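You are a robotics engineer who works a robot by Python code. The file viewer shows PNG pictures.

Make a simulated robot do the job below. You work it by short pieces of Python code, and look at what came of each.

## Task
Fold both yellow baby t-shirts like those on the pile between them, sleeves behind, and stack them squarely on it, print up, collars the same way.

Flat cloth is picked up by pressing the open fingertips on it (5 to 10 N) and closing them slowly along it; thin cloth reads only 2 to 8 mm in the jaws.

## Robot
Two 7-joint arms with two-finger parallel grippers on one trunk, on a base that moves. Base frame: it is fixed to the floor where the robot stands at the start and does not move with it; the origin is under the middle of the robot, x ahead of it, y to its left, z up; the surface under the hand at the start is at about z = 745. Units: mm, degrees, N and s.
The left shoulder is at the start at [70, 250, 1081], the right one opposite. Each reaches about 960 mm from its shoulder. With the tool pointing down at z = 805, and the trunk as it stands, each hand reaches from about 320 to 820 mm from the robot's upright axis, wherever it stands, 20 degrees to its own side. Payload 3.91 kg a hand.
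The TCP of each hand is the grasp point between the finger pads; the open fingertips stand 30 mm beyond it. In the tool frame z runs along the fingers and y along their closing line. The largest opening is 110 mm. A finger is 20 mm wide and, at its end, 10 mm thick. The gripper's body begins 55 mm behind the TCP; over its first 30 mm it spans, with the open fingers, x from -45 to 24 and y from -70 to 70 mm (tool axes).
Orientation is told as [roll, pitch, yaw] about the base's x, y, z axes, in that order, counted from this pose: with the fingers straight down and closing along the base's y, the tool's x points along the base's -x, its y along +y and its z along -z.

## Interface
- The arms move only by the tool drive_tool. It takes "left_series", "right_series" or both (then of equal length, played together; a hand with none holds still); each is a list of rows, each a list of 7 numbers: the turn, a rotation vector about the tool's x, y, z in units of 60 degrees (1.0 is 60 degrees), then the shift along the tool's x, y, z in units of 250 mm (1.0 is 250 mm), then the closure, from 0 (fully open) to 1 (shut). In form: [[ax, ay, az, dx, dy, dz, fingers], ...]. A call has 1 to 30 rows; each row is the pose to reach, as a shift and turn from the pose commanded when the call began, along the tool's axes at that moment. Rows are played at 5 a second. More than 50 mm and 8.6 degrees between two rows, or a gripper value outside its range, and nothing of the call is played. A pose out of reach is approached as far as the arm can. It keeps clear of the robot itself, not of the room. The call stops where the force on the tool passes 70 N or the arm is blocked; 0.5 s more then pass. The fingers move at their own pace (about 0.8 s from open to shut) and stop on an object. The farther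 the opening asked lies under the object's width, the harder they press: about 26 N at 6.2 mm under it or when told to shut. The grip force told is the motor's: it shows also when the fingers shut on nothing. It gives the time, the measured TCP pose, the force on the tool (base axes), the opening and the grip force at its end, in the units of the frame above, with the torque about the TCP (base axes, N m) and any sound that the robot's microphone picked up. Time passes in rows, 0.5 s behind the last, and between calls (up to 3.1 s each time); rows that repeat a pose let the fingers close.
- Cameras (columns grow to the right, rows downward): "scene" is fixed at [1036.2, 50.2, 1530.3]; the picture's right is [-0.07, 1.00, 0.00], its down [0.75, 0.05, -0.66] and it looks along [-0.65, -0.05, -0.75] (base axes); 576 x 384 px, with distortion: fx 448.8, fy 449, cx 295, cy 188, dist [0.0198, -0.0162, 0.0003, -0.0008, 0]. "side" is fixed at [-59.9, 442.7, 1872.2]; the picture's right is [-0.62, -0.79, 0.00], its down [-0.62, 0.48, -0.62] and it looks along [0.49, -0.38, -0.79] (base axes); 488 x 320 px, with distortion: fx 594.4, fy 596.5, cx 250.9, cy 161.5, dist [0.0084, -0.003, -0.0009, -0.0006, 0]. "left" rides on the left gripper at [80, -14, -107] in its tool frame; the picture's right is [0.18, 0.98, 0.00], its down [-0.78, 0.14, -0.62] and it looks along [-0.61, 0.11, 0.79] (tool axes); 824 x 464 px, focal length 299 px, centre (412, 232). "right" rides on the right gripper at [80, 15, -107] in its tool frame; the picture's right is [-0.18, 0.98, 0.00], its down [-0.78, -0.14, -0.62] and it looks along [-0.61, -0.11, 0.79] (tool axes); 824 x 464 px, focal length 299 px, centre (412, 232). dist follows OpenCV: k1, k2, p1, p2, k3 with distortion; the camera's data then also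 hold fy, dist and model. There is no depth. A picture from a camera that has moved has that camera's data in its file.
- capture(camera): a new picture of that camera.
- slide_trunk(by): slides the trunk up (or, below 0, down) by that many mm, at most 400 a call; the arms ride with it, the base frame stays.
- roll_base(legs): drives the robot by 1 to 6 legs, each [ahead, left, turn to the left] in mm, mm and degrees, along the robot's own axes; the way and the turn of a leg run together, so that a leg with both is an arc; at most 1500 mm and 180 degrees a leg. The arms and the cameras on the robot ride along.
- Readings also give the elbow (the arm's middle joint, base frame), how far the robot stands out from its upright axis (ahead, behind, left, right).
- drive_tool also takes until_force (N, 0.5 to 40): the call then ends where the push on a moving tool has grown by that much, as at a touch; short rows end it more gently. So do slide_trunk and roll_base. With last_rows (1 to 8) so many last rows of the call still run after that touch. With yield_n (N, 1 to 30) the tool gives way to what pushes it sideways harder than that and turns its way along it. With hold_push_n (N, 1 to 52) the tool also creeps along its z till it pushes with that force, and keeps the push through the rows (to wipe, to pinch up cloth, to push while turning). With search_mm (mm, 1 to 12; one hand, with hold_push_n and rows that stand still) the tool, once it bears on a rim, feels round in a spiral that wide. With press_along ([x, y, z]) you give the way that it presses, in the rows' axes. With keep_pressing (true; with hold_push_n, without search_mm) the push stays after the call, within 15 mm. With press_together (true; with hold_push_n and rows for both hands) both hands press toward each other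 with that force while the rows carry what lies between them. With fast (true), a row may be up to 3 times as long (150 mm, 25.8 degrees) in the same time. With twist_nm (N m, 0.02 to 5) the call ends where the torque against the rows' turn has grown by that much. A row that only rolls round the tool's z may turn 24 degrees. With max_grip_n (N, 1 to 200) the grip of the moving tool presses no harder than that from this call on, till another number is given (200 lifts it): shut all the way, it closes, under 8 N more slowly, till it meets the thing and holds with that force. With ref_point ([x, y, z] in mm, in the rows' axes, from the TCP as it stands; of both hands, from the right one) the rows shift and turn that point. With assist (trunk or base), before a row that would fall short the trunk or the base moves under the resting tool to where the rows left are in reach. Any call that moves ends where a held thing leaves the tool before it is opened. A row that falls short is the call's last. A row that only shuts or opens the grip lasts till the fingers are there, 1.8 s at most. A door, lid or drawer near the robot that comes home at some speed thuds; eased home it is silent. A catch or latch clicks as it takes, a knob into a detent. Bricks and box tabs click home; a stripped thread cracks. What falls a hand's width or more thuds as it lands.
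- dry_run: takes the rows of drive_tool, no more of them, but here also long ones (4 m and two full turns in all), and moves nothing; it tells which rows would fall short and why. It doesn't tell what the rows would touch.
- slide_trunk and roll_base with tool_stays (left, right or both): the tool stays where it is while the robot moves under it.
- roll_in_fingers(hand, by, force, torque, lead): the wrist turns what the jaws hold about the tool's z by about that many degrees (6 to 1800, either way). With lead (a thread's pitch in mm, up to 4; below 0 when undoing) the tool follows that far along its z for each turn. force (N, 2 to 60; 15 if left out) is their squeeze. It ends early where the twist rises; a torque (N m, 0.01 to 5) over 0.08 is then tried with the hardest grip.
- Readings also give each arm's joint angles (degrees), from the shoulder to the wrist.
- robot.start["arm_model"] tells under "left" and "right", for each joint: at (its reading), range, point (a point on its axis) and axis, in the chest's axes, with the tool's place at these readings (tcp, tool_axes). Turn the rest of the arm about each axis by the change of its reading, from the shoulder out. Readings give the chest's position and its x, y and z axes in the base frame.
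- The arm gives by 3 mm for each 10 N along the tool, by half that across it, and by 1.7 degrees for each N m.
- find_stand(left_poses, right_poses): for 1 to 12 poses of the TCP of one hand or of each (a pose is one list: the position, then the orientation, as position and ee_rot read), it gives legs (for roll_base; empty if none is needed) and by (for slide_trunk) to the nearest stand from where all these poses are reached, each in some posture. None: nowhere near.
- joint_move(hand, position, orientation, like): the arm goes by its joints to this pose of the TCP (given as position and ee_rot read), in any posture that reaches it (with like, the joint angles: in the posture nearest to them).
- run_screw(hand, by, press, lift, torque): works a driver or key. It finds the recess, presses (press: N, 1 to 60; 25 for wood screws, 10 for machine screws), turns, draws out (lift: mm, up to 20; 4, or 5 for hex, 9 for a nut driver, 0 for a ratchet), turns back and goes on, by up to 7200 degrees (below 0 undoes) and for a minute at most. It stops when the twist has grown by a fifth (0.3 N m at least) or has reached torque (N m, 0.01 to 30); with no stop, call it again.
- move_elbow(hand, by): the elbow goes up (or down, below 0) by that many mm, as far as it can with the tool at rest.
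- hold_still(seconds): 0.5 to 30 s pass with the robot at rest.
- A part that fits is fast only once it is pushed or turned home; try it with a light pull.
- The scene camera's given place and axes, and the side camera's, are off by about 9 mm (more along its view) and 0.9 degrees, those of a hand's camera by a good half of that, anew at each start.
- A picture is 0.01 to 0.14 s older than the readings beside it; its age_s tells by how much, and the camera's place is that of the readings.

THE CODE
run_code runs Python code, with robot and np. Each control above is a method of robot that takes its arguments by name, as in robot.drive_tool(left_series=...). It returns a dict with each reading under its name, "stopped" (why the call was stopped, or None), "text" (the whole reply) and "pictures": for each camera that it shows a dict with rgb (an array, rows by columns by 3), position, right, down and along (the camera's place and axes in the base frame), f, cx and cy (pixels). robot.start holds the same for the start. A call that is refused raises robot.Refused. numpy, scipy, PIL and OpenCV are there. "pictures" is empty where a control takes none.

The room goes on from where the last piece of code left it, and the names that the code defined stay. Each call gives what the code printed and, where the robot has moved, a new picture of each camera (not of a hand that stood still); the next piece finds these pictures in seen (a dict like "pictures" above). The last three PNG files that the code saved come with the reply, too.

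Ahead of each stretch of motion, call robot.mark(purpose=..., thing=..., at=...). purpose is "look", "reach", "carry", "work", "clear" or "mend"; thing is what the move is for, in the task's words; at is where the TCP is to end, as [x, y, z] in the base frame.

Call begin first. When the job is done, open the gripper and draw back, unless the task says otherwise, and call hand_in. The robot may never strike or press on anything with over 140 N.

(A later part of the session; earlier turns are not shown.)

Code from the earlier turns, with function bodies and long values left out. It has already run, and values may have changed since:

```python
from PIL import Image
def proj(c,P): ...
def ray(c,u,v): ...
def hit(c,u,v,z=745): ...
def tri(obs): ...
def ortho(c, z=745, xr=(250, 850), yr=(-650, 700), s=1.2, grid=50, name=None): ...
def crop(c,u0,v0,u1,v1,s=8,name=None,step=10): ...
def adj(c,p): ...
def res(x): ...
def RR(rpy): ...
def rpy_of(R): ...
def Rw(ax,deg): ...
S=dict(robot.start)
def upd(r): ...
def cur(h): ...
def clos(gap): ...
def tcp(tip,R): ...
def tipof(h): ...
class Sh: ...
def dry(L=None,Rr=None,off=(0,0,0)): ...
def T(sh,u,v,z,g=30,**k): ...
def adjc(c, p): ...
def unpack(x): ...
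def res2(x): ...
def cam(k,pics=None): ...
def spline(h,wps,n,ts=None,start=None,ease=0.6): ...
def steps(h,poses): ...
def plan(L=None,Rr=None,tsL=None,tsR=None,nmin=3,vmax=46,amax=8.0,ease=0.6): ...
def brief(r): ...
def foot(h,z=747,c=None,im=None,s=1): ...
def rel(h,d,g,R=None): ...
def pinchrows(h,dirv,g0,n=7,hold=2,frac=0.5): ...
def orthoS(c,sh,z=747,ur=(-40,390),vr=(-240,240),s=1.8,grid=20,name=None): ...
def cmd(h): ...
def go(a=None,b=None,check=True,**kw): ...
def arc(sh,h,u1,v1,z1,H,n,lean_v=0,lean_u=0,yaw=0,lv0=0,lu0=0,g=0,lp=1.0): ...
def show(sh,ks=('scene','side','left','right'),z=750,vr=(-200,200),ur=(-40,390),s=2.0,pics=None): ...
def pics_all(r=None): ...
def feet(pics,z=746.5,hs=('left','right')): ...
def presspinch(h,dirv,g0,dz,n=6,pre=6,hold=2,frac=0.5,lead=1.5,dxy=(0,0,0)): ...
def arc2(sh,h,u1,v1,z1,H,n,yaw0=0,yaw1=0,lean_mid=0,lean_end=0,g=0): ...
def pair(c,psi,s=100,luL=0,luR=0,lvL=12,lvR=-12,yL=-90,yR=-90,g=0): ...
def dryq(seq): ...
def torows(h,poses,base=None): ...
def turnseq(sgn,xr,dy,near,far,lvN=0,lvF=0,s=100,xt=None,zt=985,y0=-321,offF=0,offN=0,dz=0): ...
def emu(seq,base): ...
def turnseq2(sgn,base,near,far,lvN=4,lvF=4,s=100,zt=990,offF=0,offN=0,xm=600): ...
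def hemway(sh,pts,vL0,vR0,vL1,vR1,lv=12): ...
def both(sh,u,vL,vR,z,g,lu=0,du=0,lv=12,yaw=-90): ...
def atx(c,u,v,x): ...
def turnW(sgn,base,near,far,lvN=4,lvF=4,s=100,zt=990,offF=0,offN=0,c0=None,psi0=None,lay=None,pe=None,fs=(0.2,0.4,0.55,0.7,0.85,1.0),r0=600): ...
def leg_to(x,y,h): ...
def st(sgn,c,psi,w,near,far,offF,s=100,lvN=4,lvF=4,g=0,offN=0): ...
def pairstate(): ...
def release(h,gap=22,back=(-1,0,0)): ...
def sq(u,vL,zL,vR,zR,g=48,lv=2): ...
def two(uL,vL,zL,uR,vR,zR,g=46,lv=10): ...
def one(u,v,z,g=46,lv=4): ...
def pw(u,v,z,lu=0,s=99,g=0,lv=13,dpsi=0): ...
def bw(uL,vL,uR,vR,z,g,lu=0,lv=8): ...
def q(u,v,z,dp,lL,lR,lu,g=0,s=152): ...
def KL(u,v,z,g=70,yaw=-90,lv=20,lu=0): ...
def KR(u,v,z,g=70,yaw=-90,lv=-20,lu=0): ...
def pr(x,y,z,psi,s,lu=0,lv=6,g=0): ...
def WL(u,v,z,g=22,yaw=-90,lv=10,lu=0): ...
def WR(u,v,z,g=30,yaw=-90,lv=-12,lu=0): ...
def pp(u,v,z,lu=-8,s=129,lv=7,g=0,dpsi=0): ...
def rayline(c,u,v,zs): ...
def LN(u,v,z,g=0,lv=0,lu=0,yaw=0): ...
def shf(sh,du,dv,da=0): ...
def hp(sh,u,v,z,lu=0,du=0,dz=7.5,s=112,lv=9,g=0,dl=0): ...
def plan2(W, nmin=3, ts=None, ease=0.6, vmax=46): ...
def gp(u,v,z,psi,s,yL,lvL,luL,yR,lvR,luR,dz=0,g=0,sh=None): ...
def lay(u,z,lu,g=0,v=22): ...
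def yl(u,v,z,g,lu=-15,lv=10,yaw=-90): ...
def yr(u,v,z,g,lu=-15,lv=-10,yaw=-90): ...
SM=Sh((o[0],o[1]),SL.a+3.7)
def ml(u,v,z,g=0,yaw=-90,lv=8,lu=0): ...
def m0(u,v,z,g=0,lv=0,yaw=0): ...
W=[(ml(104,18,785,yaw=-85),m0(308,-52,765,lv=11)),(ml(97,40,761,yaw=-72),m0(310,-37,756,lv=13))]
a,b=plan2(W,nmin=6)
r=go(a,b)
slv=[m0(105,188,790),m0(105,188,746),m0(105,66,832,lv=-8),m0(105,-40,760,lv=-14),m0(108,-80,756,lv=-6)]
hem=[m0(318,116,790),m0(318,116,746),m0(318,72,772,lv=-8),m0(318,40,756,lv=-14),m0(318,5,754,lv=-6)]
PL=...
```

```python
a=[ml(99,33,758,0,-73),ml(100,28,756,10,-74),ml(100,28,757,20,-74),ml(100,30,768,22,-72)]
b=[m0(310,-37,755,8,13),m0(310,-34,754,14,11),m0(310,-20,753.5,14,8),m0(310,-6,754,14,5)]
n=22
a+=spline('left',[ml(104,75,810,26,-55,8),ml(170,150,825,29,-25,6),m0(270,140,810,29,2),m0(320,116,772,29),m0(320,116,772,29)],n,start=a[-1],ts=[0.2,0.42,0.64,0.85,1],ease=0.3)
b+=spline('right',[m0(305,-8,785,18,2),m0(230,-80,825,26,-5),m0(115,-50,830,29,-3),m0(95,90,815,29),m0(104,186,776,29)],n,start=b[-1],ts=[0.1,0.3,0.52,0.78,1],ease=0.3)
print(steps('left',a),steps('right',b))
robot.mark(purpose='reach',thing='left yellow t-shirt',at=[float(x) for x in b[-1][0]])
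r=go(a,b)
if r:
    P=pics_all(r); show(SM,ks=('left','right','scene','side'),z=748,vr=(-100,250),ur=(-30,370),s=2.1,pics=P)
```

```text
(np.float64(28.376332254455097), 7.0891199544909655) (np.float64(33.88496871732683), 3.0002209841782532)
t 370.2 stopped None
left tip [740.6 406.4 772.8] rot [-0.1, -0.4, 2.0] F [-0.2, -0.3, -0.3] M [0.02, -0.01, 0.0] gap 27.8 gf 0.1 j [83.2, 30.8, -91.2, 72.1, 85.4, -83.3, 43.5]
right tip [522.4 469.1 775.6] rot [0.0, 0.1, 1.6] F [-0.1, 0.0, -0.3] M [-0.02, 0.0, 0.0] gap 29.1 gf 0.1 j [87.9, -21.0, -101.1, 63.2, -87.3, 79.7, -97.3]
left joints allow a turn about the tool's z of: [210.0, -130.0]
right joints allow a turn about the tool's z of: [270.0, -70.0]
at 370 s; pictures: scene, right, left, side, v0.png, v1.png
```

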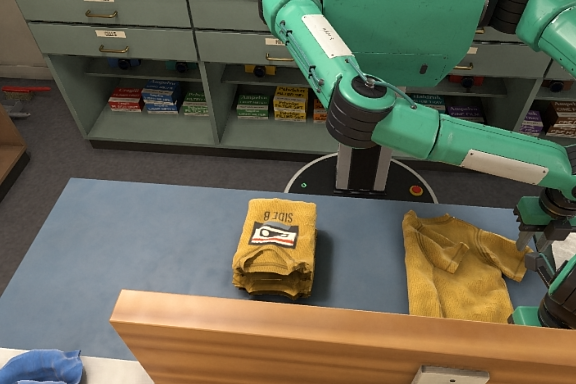

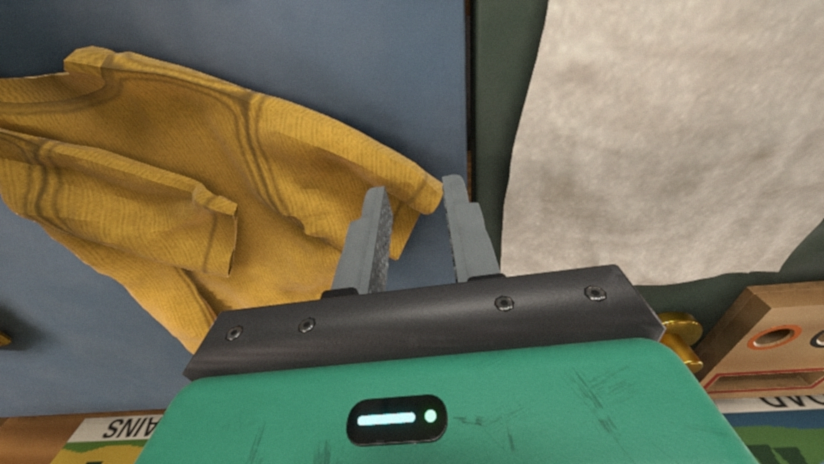

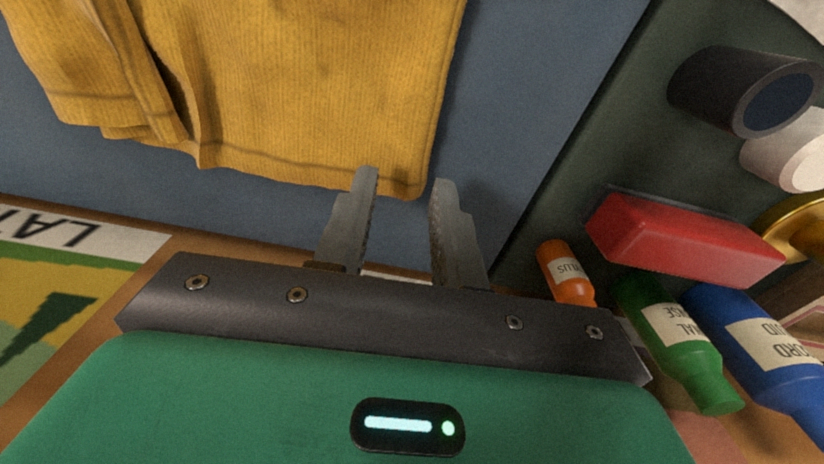

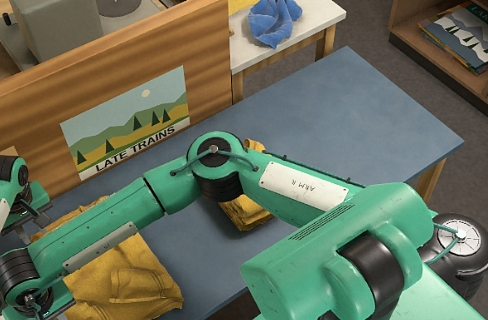

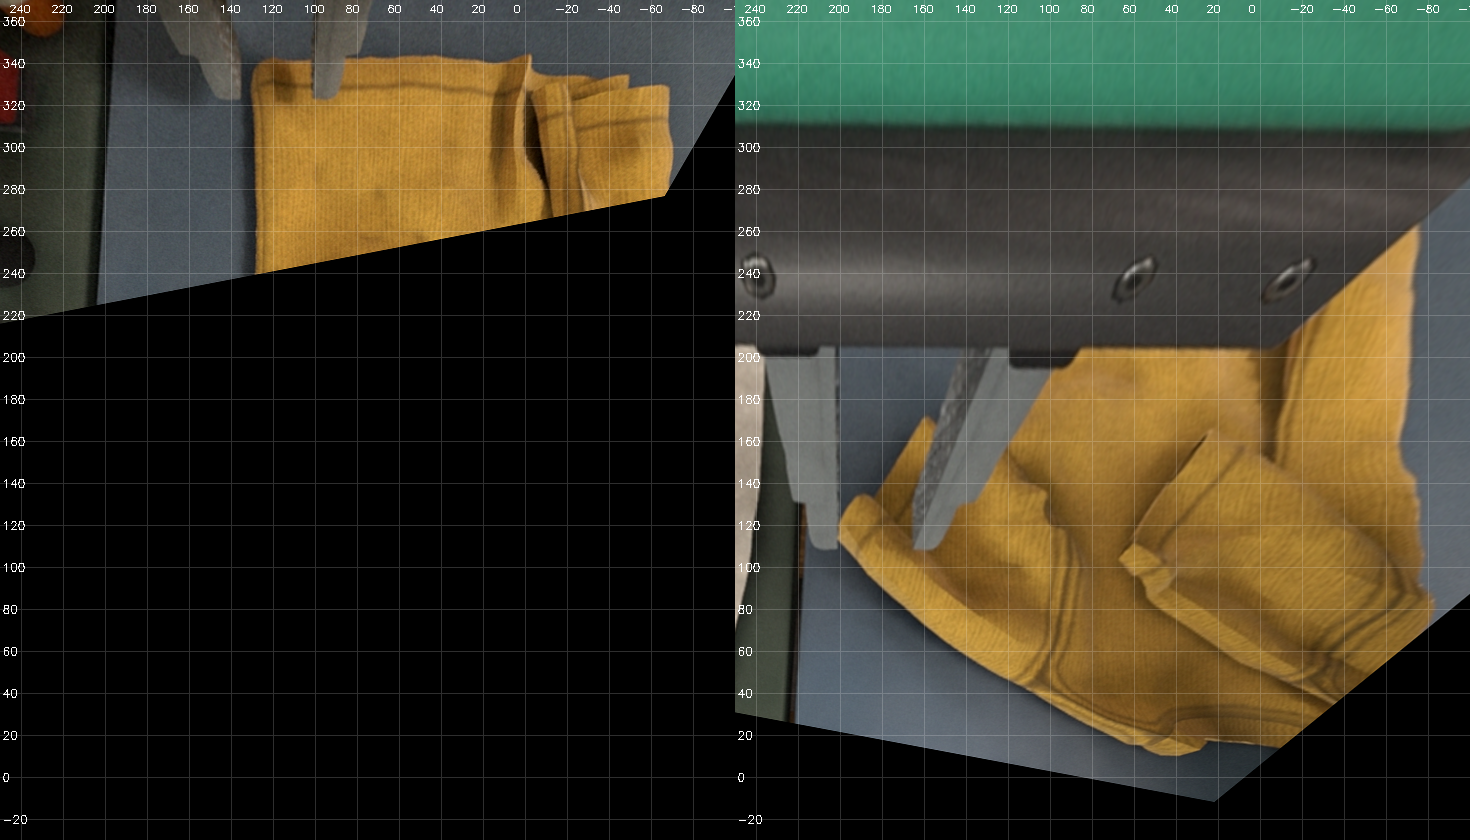

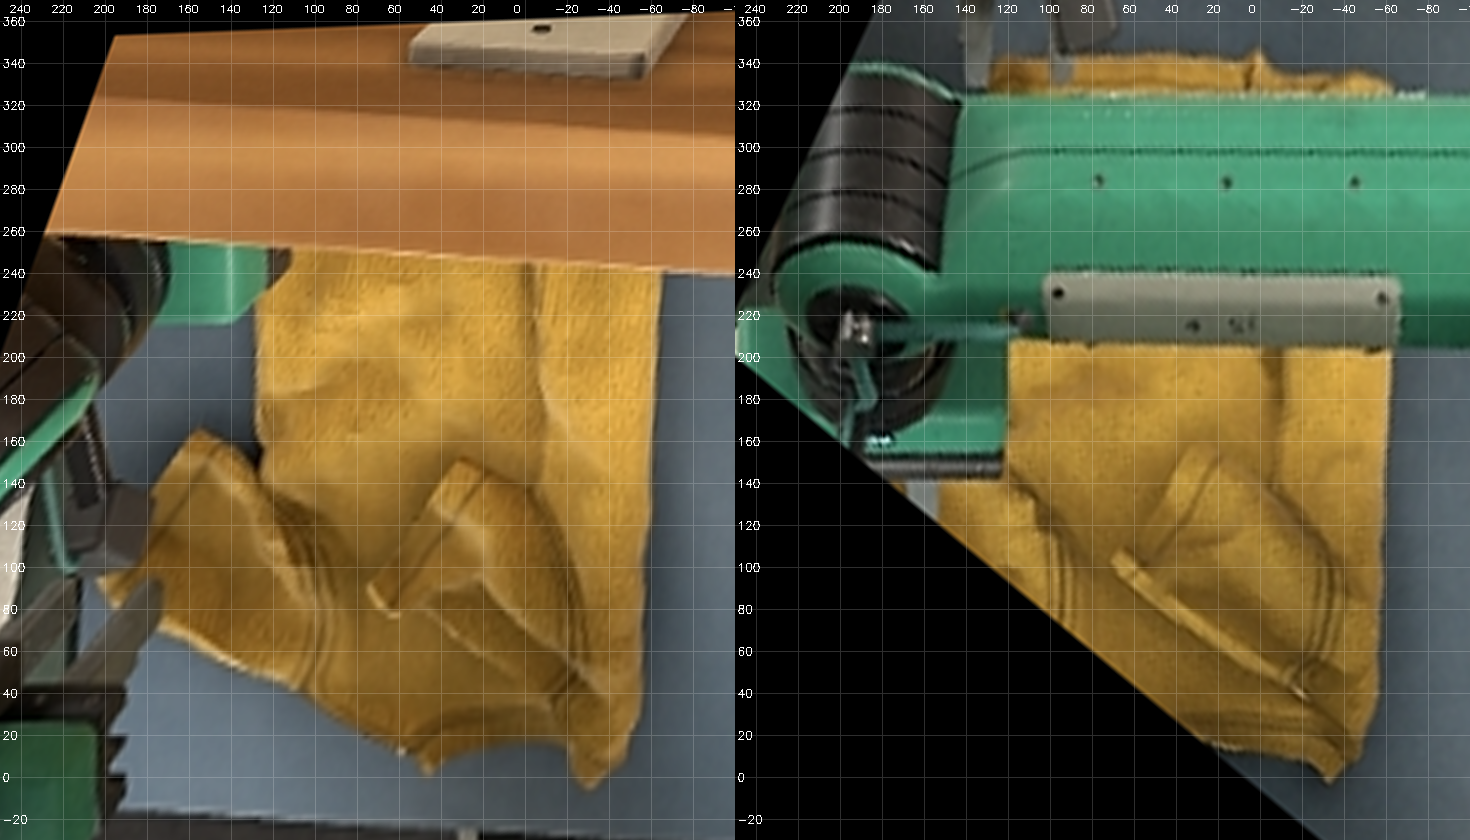

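```python
a=presspinch('left',-SM.v,27.8,772.8-748,n=6,pre=6,dxy=SM.v*0.5); b=presspinch('right',-SM.v,29.1,775.6-749,n=6,pre=6,dxy=SM.u*4-SM.v*3)
r=go(a,b,check=False,hold_push_n=6)
P=pics_all(r); print(SM.inv(tipof('left')),SM.inv(tipof('right')))
```

```text
t 378.1 stopped None
left tip [741.1 394.6 744. ] rot [-0.2, -0.1, 2.0] F [0.1, -0.1, 4.1] M [-0.04, 0.02, 0.0] gap 3.2 gf 10.9 j [80.4, 28.9, -90.8, 69.9, 83.9, -81.7, 43.4]
right tip [526.3 452.9 745.8] rot [-0.3, -0.2, 1.6] F [0.1, 0.1, 7.7] M [-0.03, -0.06, -0.01] gap 3.4 gf 2.4 j [85.7, -19.3, -103.4, 64.5, -89.0, 77.6, -97.3]
left joints allow a turn about the tool's z of: [210.0, -130.0]
right joints allow a turn about the tool's z of: [270.0, -70.0]
[320.35139304 105.124117   744.00022846] [107.54321661 170.18942382 745.800594  ]
at 378 s; pictures: scene, right, left, side
```

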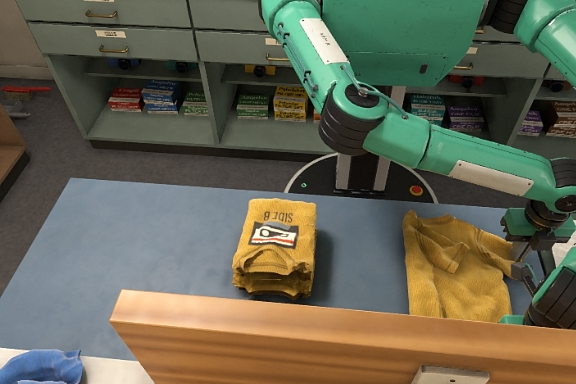

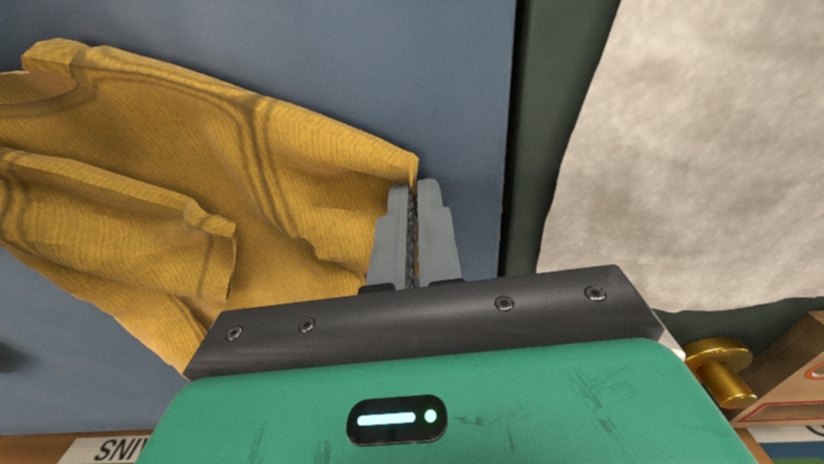

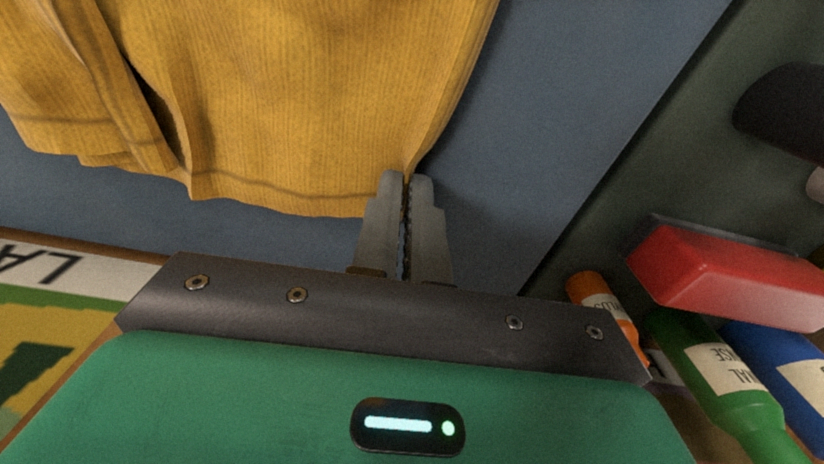

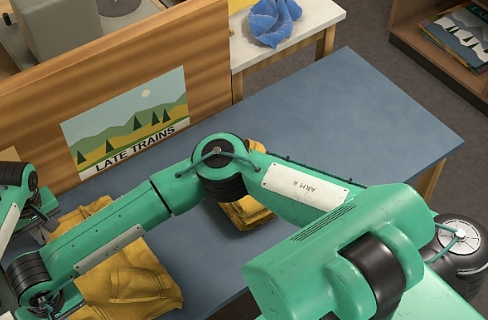

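```python
S['left_finger_gap']=S['right_finger_gap']=0
Rr=[m0(106,v,z,0,lv) for v,z,lv in ((153,770,-1),(113,803,-4),(72,833,-8),(24,808,-12),(-16,782,-14),(-31,768,-14))]
L=[m0(320,v,z,0,lv) for v,z,lv in ((103,751,-1),(94,760,-4),(70,774,-8),(55,769,-12),(42,761,-14),(37,757,-14))]
ts=[0.13,0.32,0.52,0.72,0.9,1]
a,b=plan2(list(zip(L,Rr)),ts=ts,nmin=13)
robot.mark(purpose='work',thing='left yellow t-shirt',at=[float(x) for x in b[-1][0]])
r=go(a,b)
if r:
    P=pics_all(r); show(SM,ks=('left','right','scene','side'),z=752,vr=(-130,130),ur=(-30,370),s=2.3,pics=P)
```

```text
rows 13 spacing 219 225
t 381.7 stopped None
left tip [742.4 326.2 755.8] rot [14.1, -0.1, 1.9] F [0.3, 0.0, -0.2] M [-0.01, 0.05, 0.01] gap 3.2 gf 11.4 j [83.9, 15.4, -96.6, 63.5, 79.2, -90.8, 51.2]
right tip [532.  252.  767.4] rot [14.3, 0.3, 2.0] F [0.1, 0.0, 0.0] M [-0.03, 0.01, -0.01] gap 2.3 gf 26.0 j [85.8, 18.6, -99.8, 102.8, -94.6, 65.9, -97.3]
left joints allow a turn about the tool's z of: [220.0, -120.0]
right joints allow a turn about the tool's z of: [270.0, -70.0]
at 383 s; pictures: scene, right, left, side, v0.png, v1.png
```

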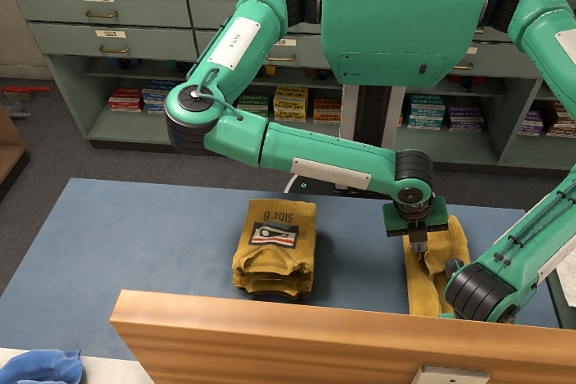

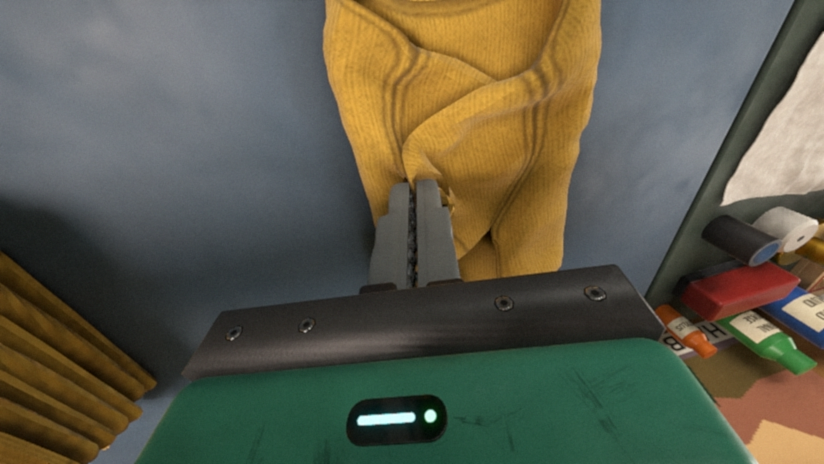

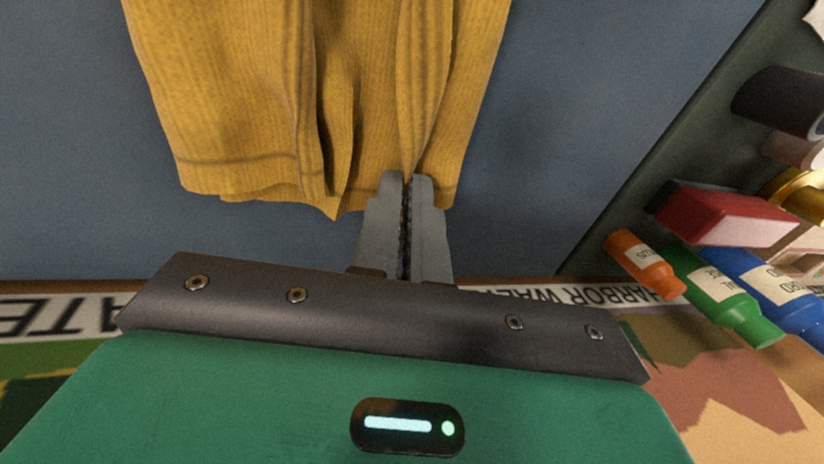

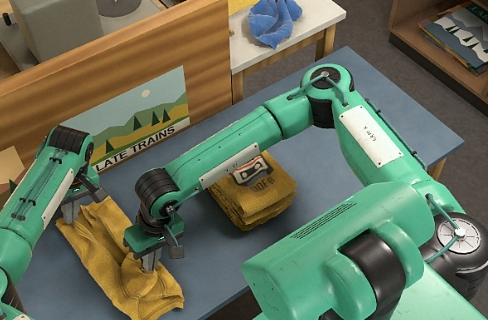

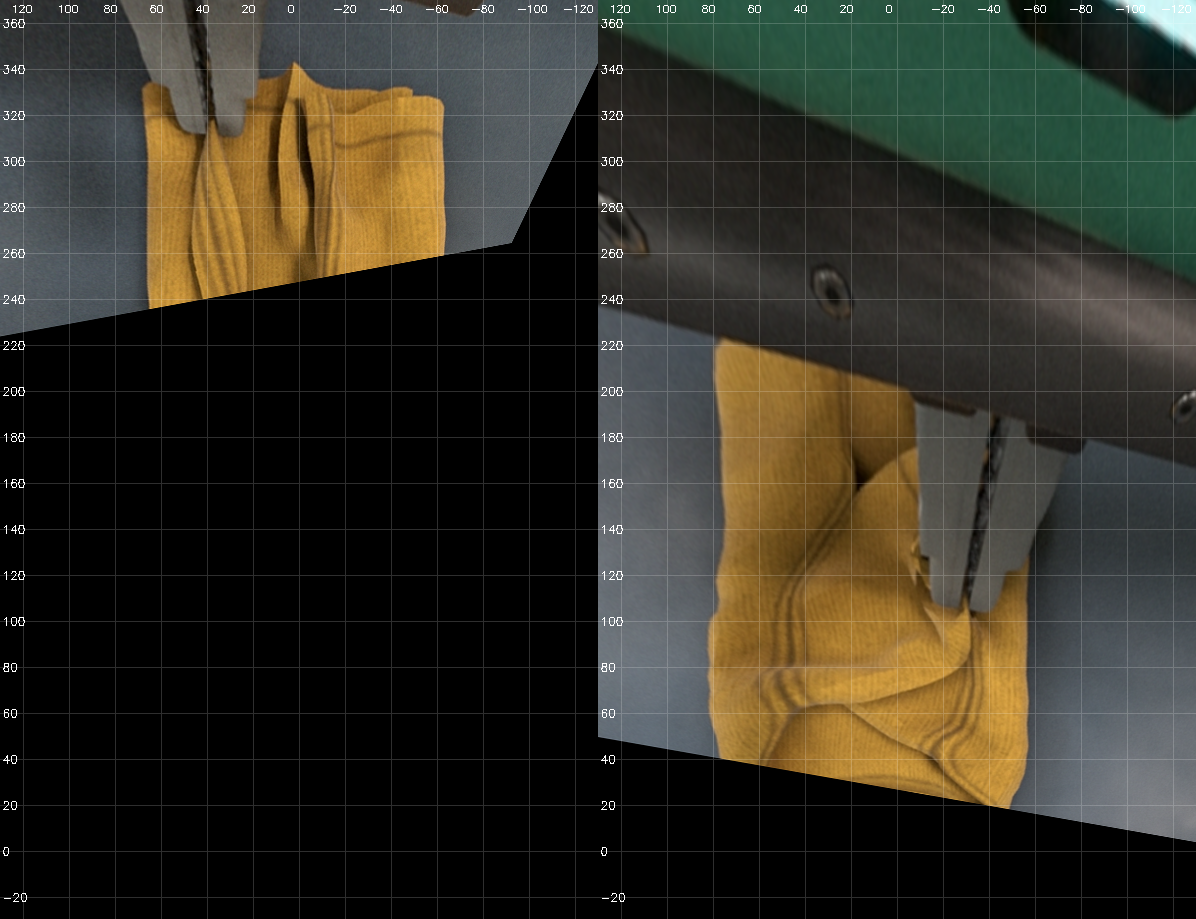

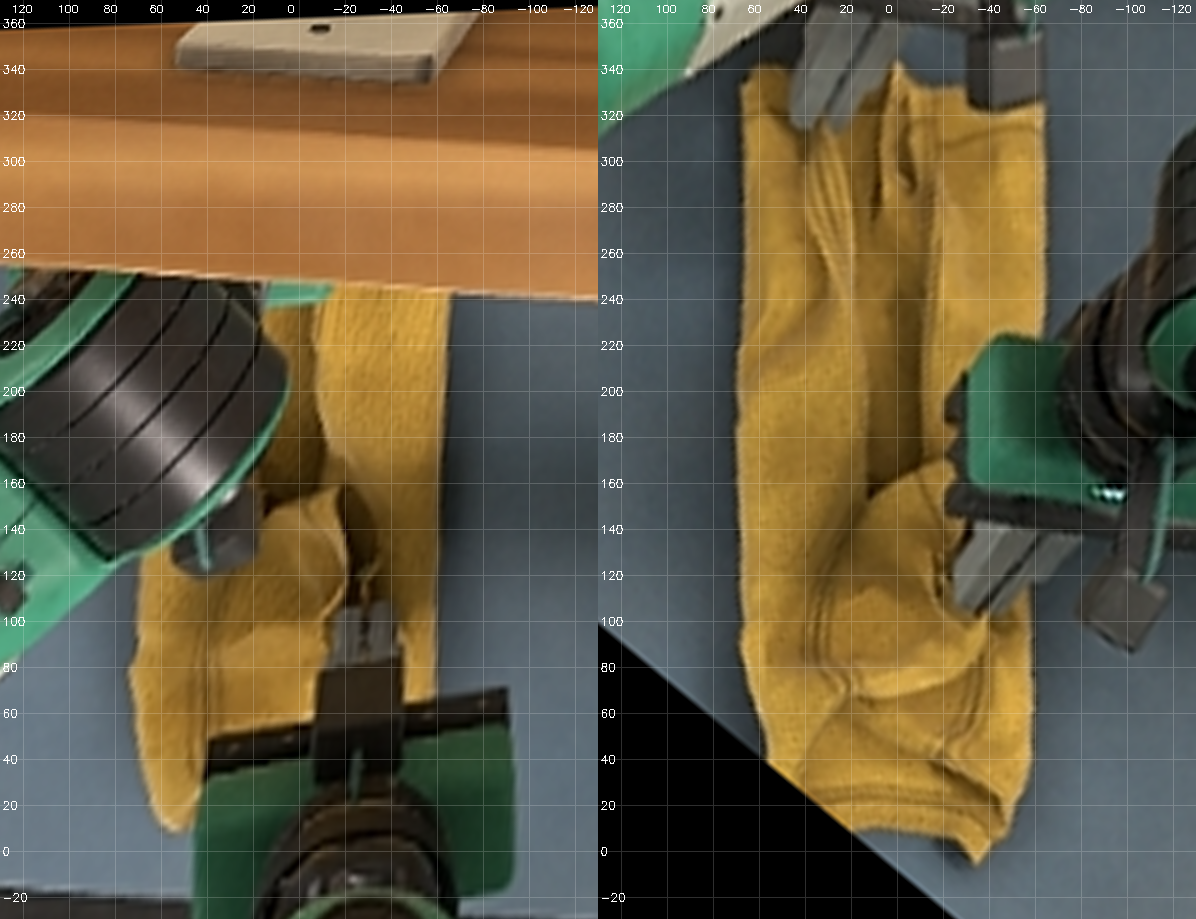

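```python
b=[m0(98,-22,769,0,-14),m0(91,-14,767,0,-14),m0(91,-15,765,12,-13),m0(91,-22,765,20,-10),m0(91,-30,772,22,-8)]
a=[m0(320,37,755,8,-14),m0(320,35,754.5,14,-12),m0(320,24,754.5,14,-9),m0(320,14,757,14,-6),m0(318,12,772,16,-4)]
n=16
a+=spline('left',[m0(290,45,805,22,0,-15),ml(150,85,825,30,-55,8),ml(24,58,792,30,-90,10,-4)],n,start=a[-1],ts=[0.2,0.6,1],ease=0.35)
b+=spline('right',[m0(84,-45,800,26,-8,-15),ml(55,-70,815,30,-55,-12),ml(22,-52,792,30,-90,-12,-4)],n,start=b[-1],ts=[0.2,0.6,1],ease=0.35)
print(steps('left',a),steps('right',b))
robot.mark(purpose='reach',thing='left yellow t-shirt',at=[float(x) for x in a[-1][0]])
r=go(a,b)
if r:
    P=pics_all(r); show(SM,ks=('left','right','scene','side'),z=751,vr=(-110,110),ur=(-30,220),s=3.2,pics=P)
```

```text
(np.float64(31.114376155655776), 7.619198723924496) (np.float64(12.881440318359076), 7.51290042877989)
t 387.5 stopped None
left tip [446.  338.8 791.6] rot [3.9, -9.9, -88.7] F [0.3, -0.1, -0.3] M [0.01, 0.05, 0.0] gap 28.3 gf 0.1 j [78.7, 50.2, -90.9, 132.8, 75.1, -77.8, -5.3]
right tip [447.7 228.4 791.7] rot [3.9, 11.9, -87.2] F [0.1, 0.0, -0.1] M [-0.01, 0.01, 0.0] gap 29.2 gf 0.0 j [87.8, 21.4, -99.8, 120.6, -103.1, 70.8, 9.1]
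left joints allow a turn about the tool's z of: [170.0, -180.0]
right joints allow a turn about the tool's z of: [180.0, -180.0]
at 388 s; pictures: scene, right, left, side, v0.png, v1.png
```

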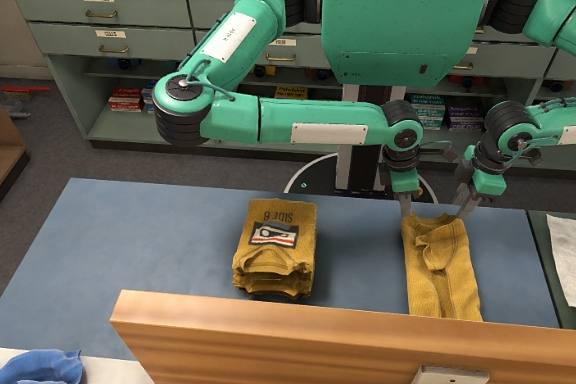

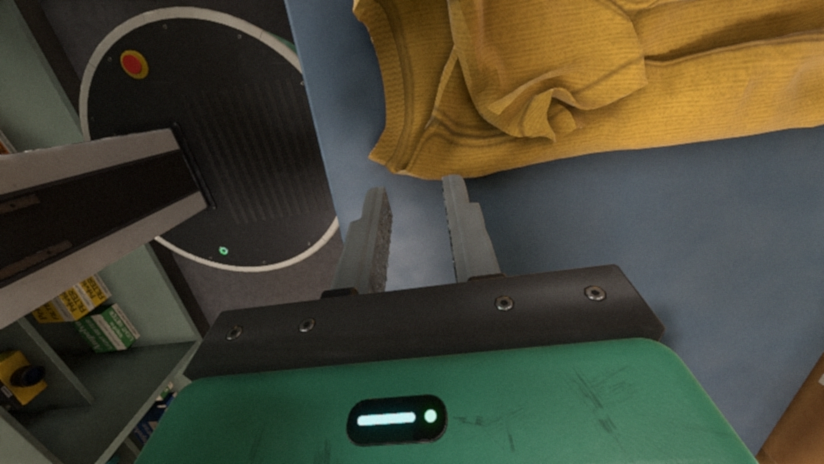

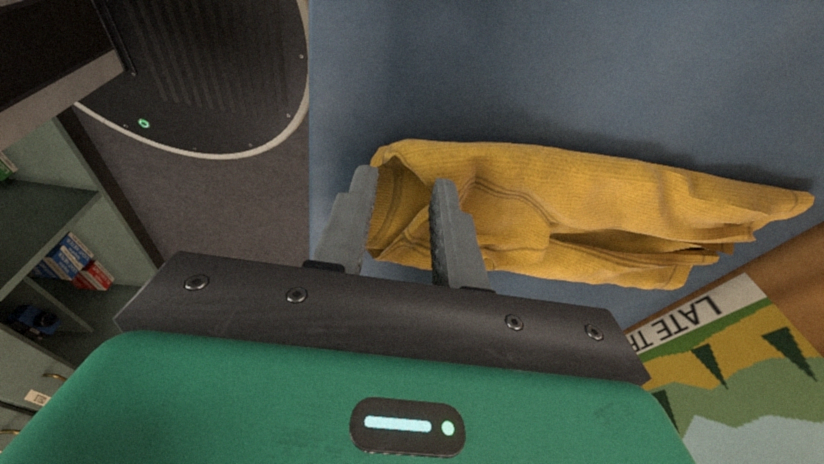

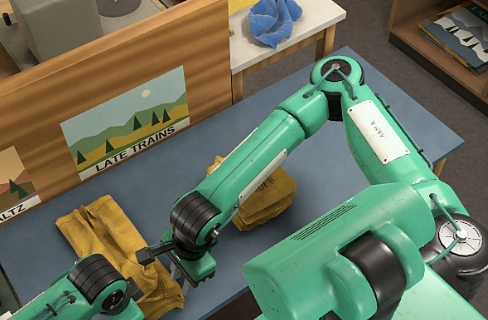

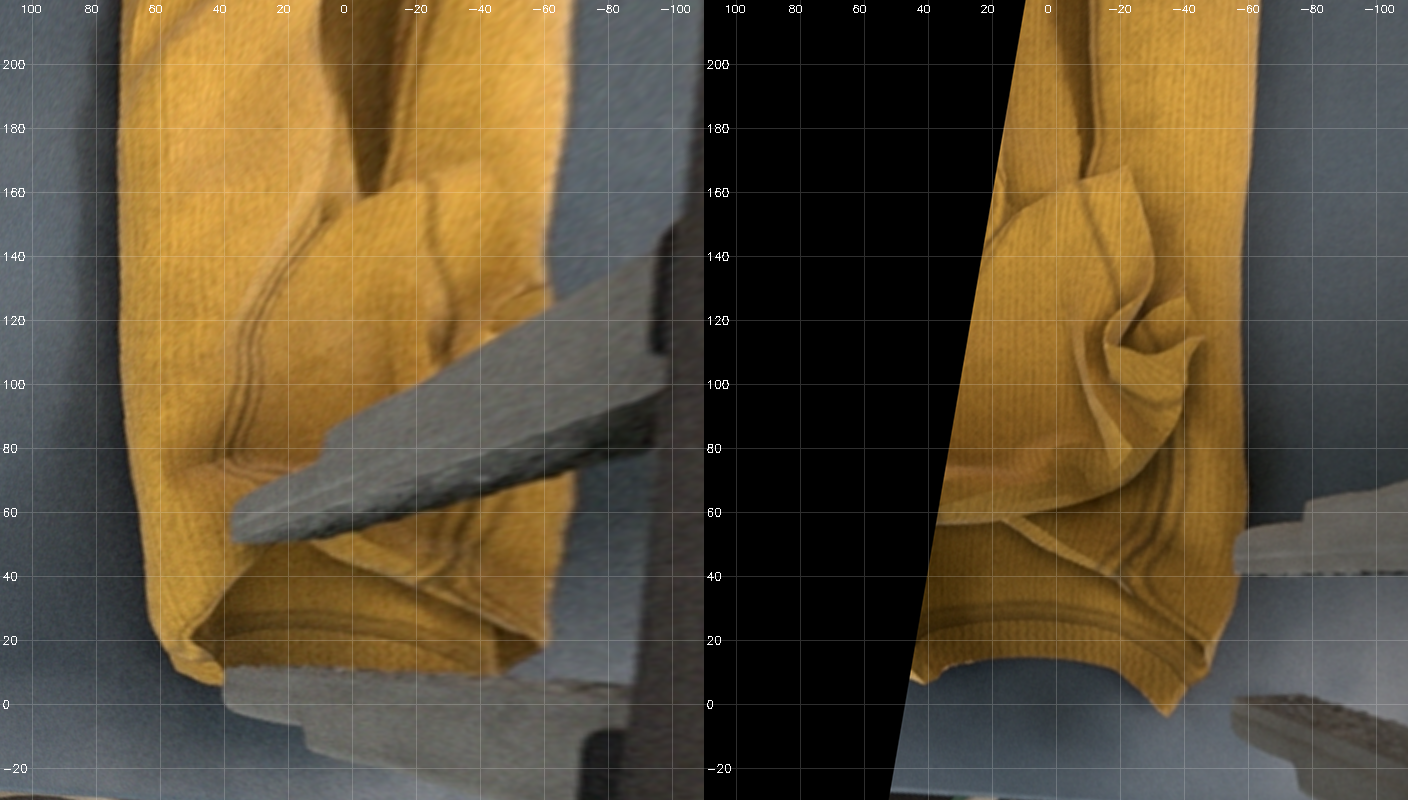

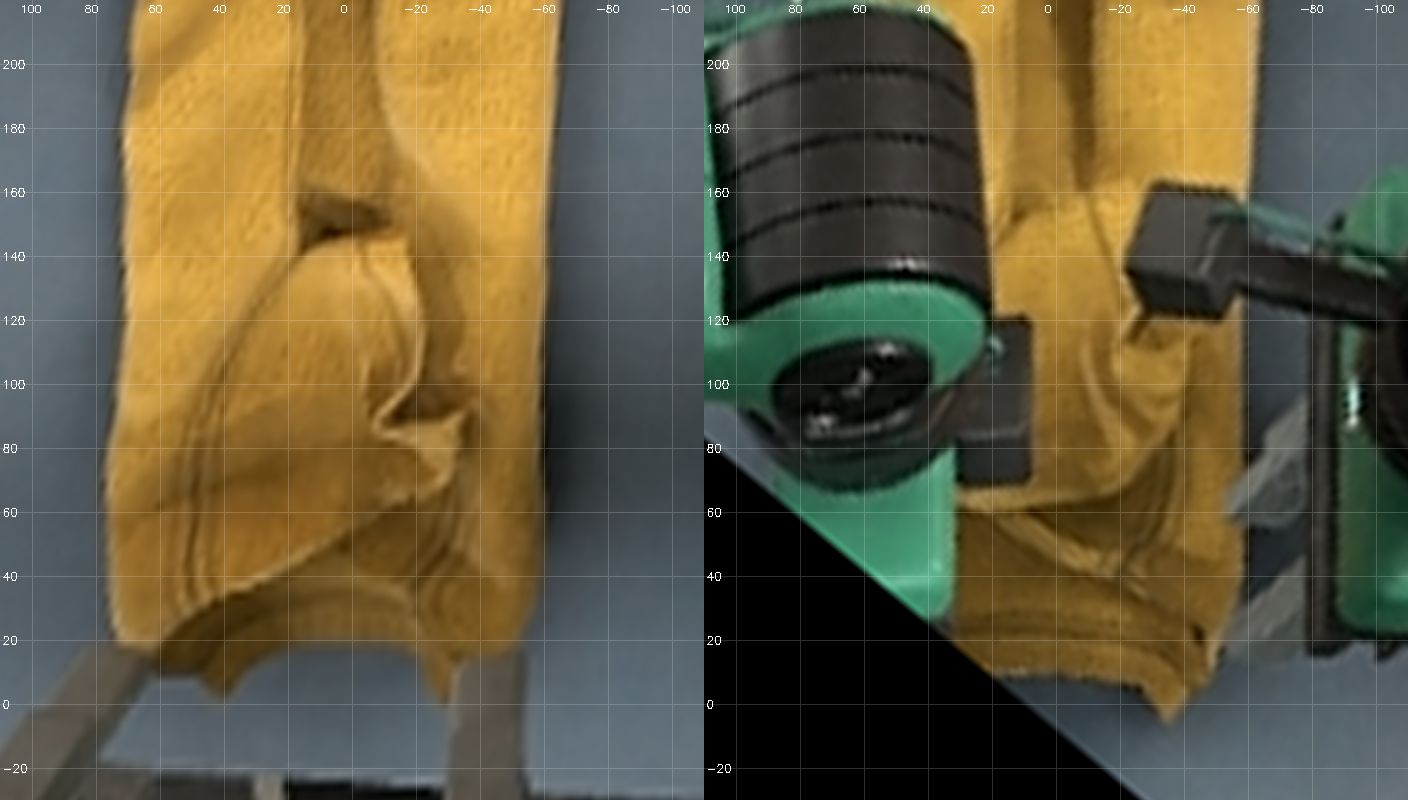

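```python
import inspect
P=pics_all()
show(SM,pics=P,z=755,ur=(-60,370),vr=(-160,160))
```

```text
at 388 s; pictures: v0.png, v1.png
```

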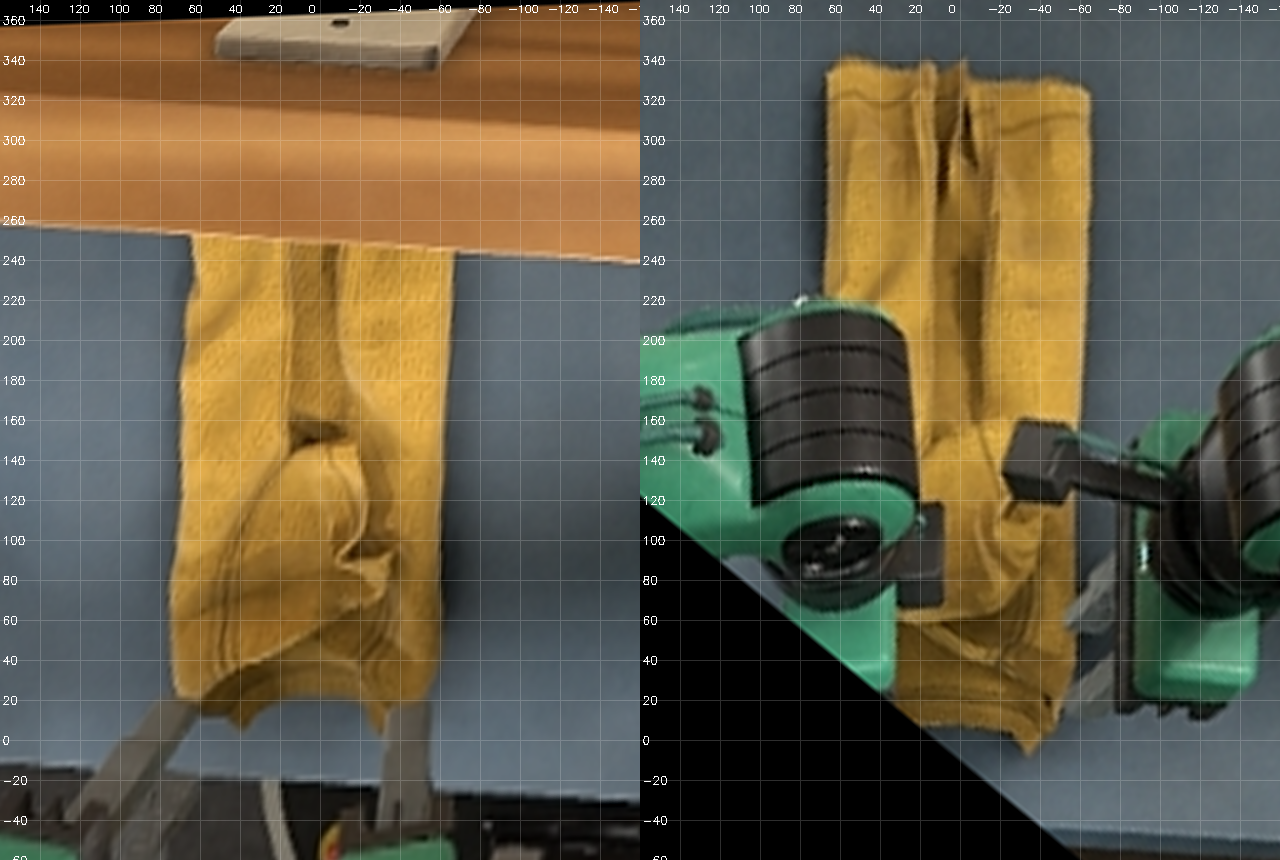

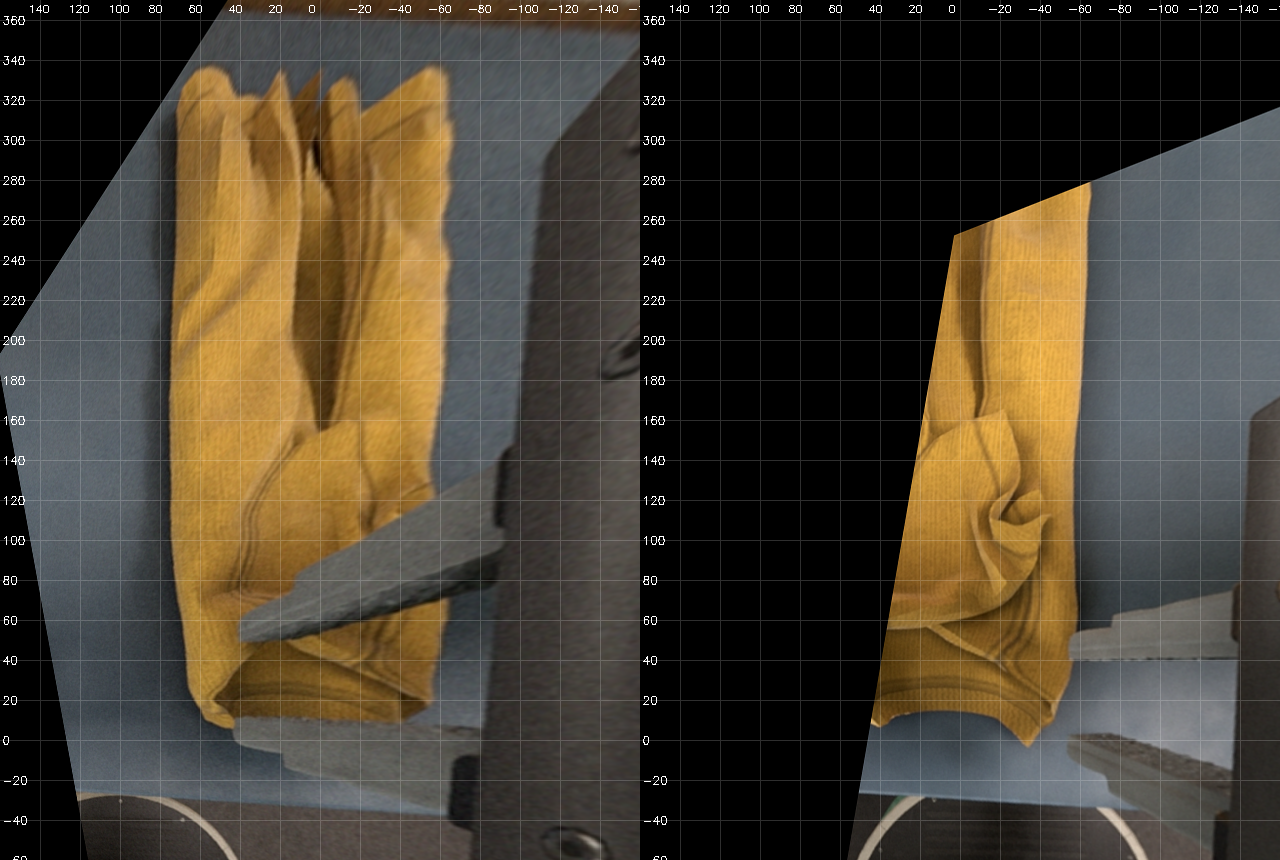

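```python
Image.fromarray(P['left']['rgb']).resize((1648,928),Image.BICUBIC).save('a.png')
Image.fromarray(P['right']['rgb']).resize((1648,928),Image.BICUBIC).save('b.png')
Image.fromarray(P['scene']['rgb']).resize((1440,960),Image.BICUBIC).save('c.png')
print(SM.O,SM.a,SM.inv(tipof('left')),SM.inv(tipof('right')))
```

```text
[424.16469164 279.46244655   0.        ] 1.8000000000000003 [ 23.64512688  58.62545846 791.61515737] [ 21.95517114 -51.81353411 791.71270907]
at 388 s; pictures: a.png, b.png, c.png
```

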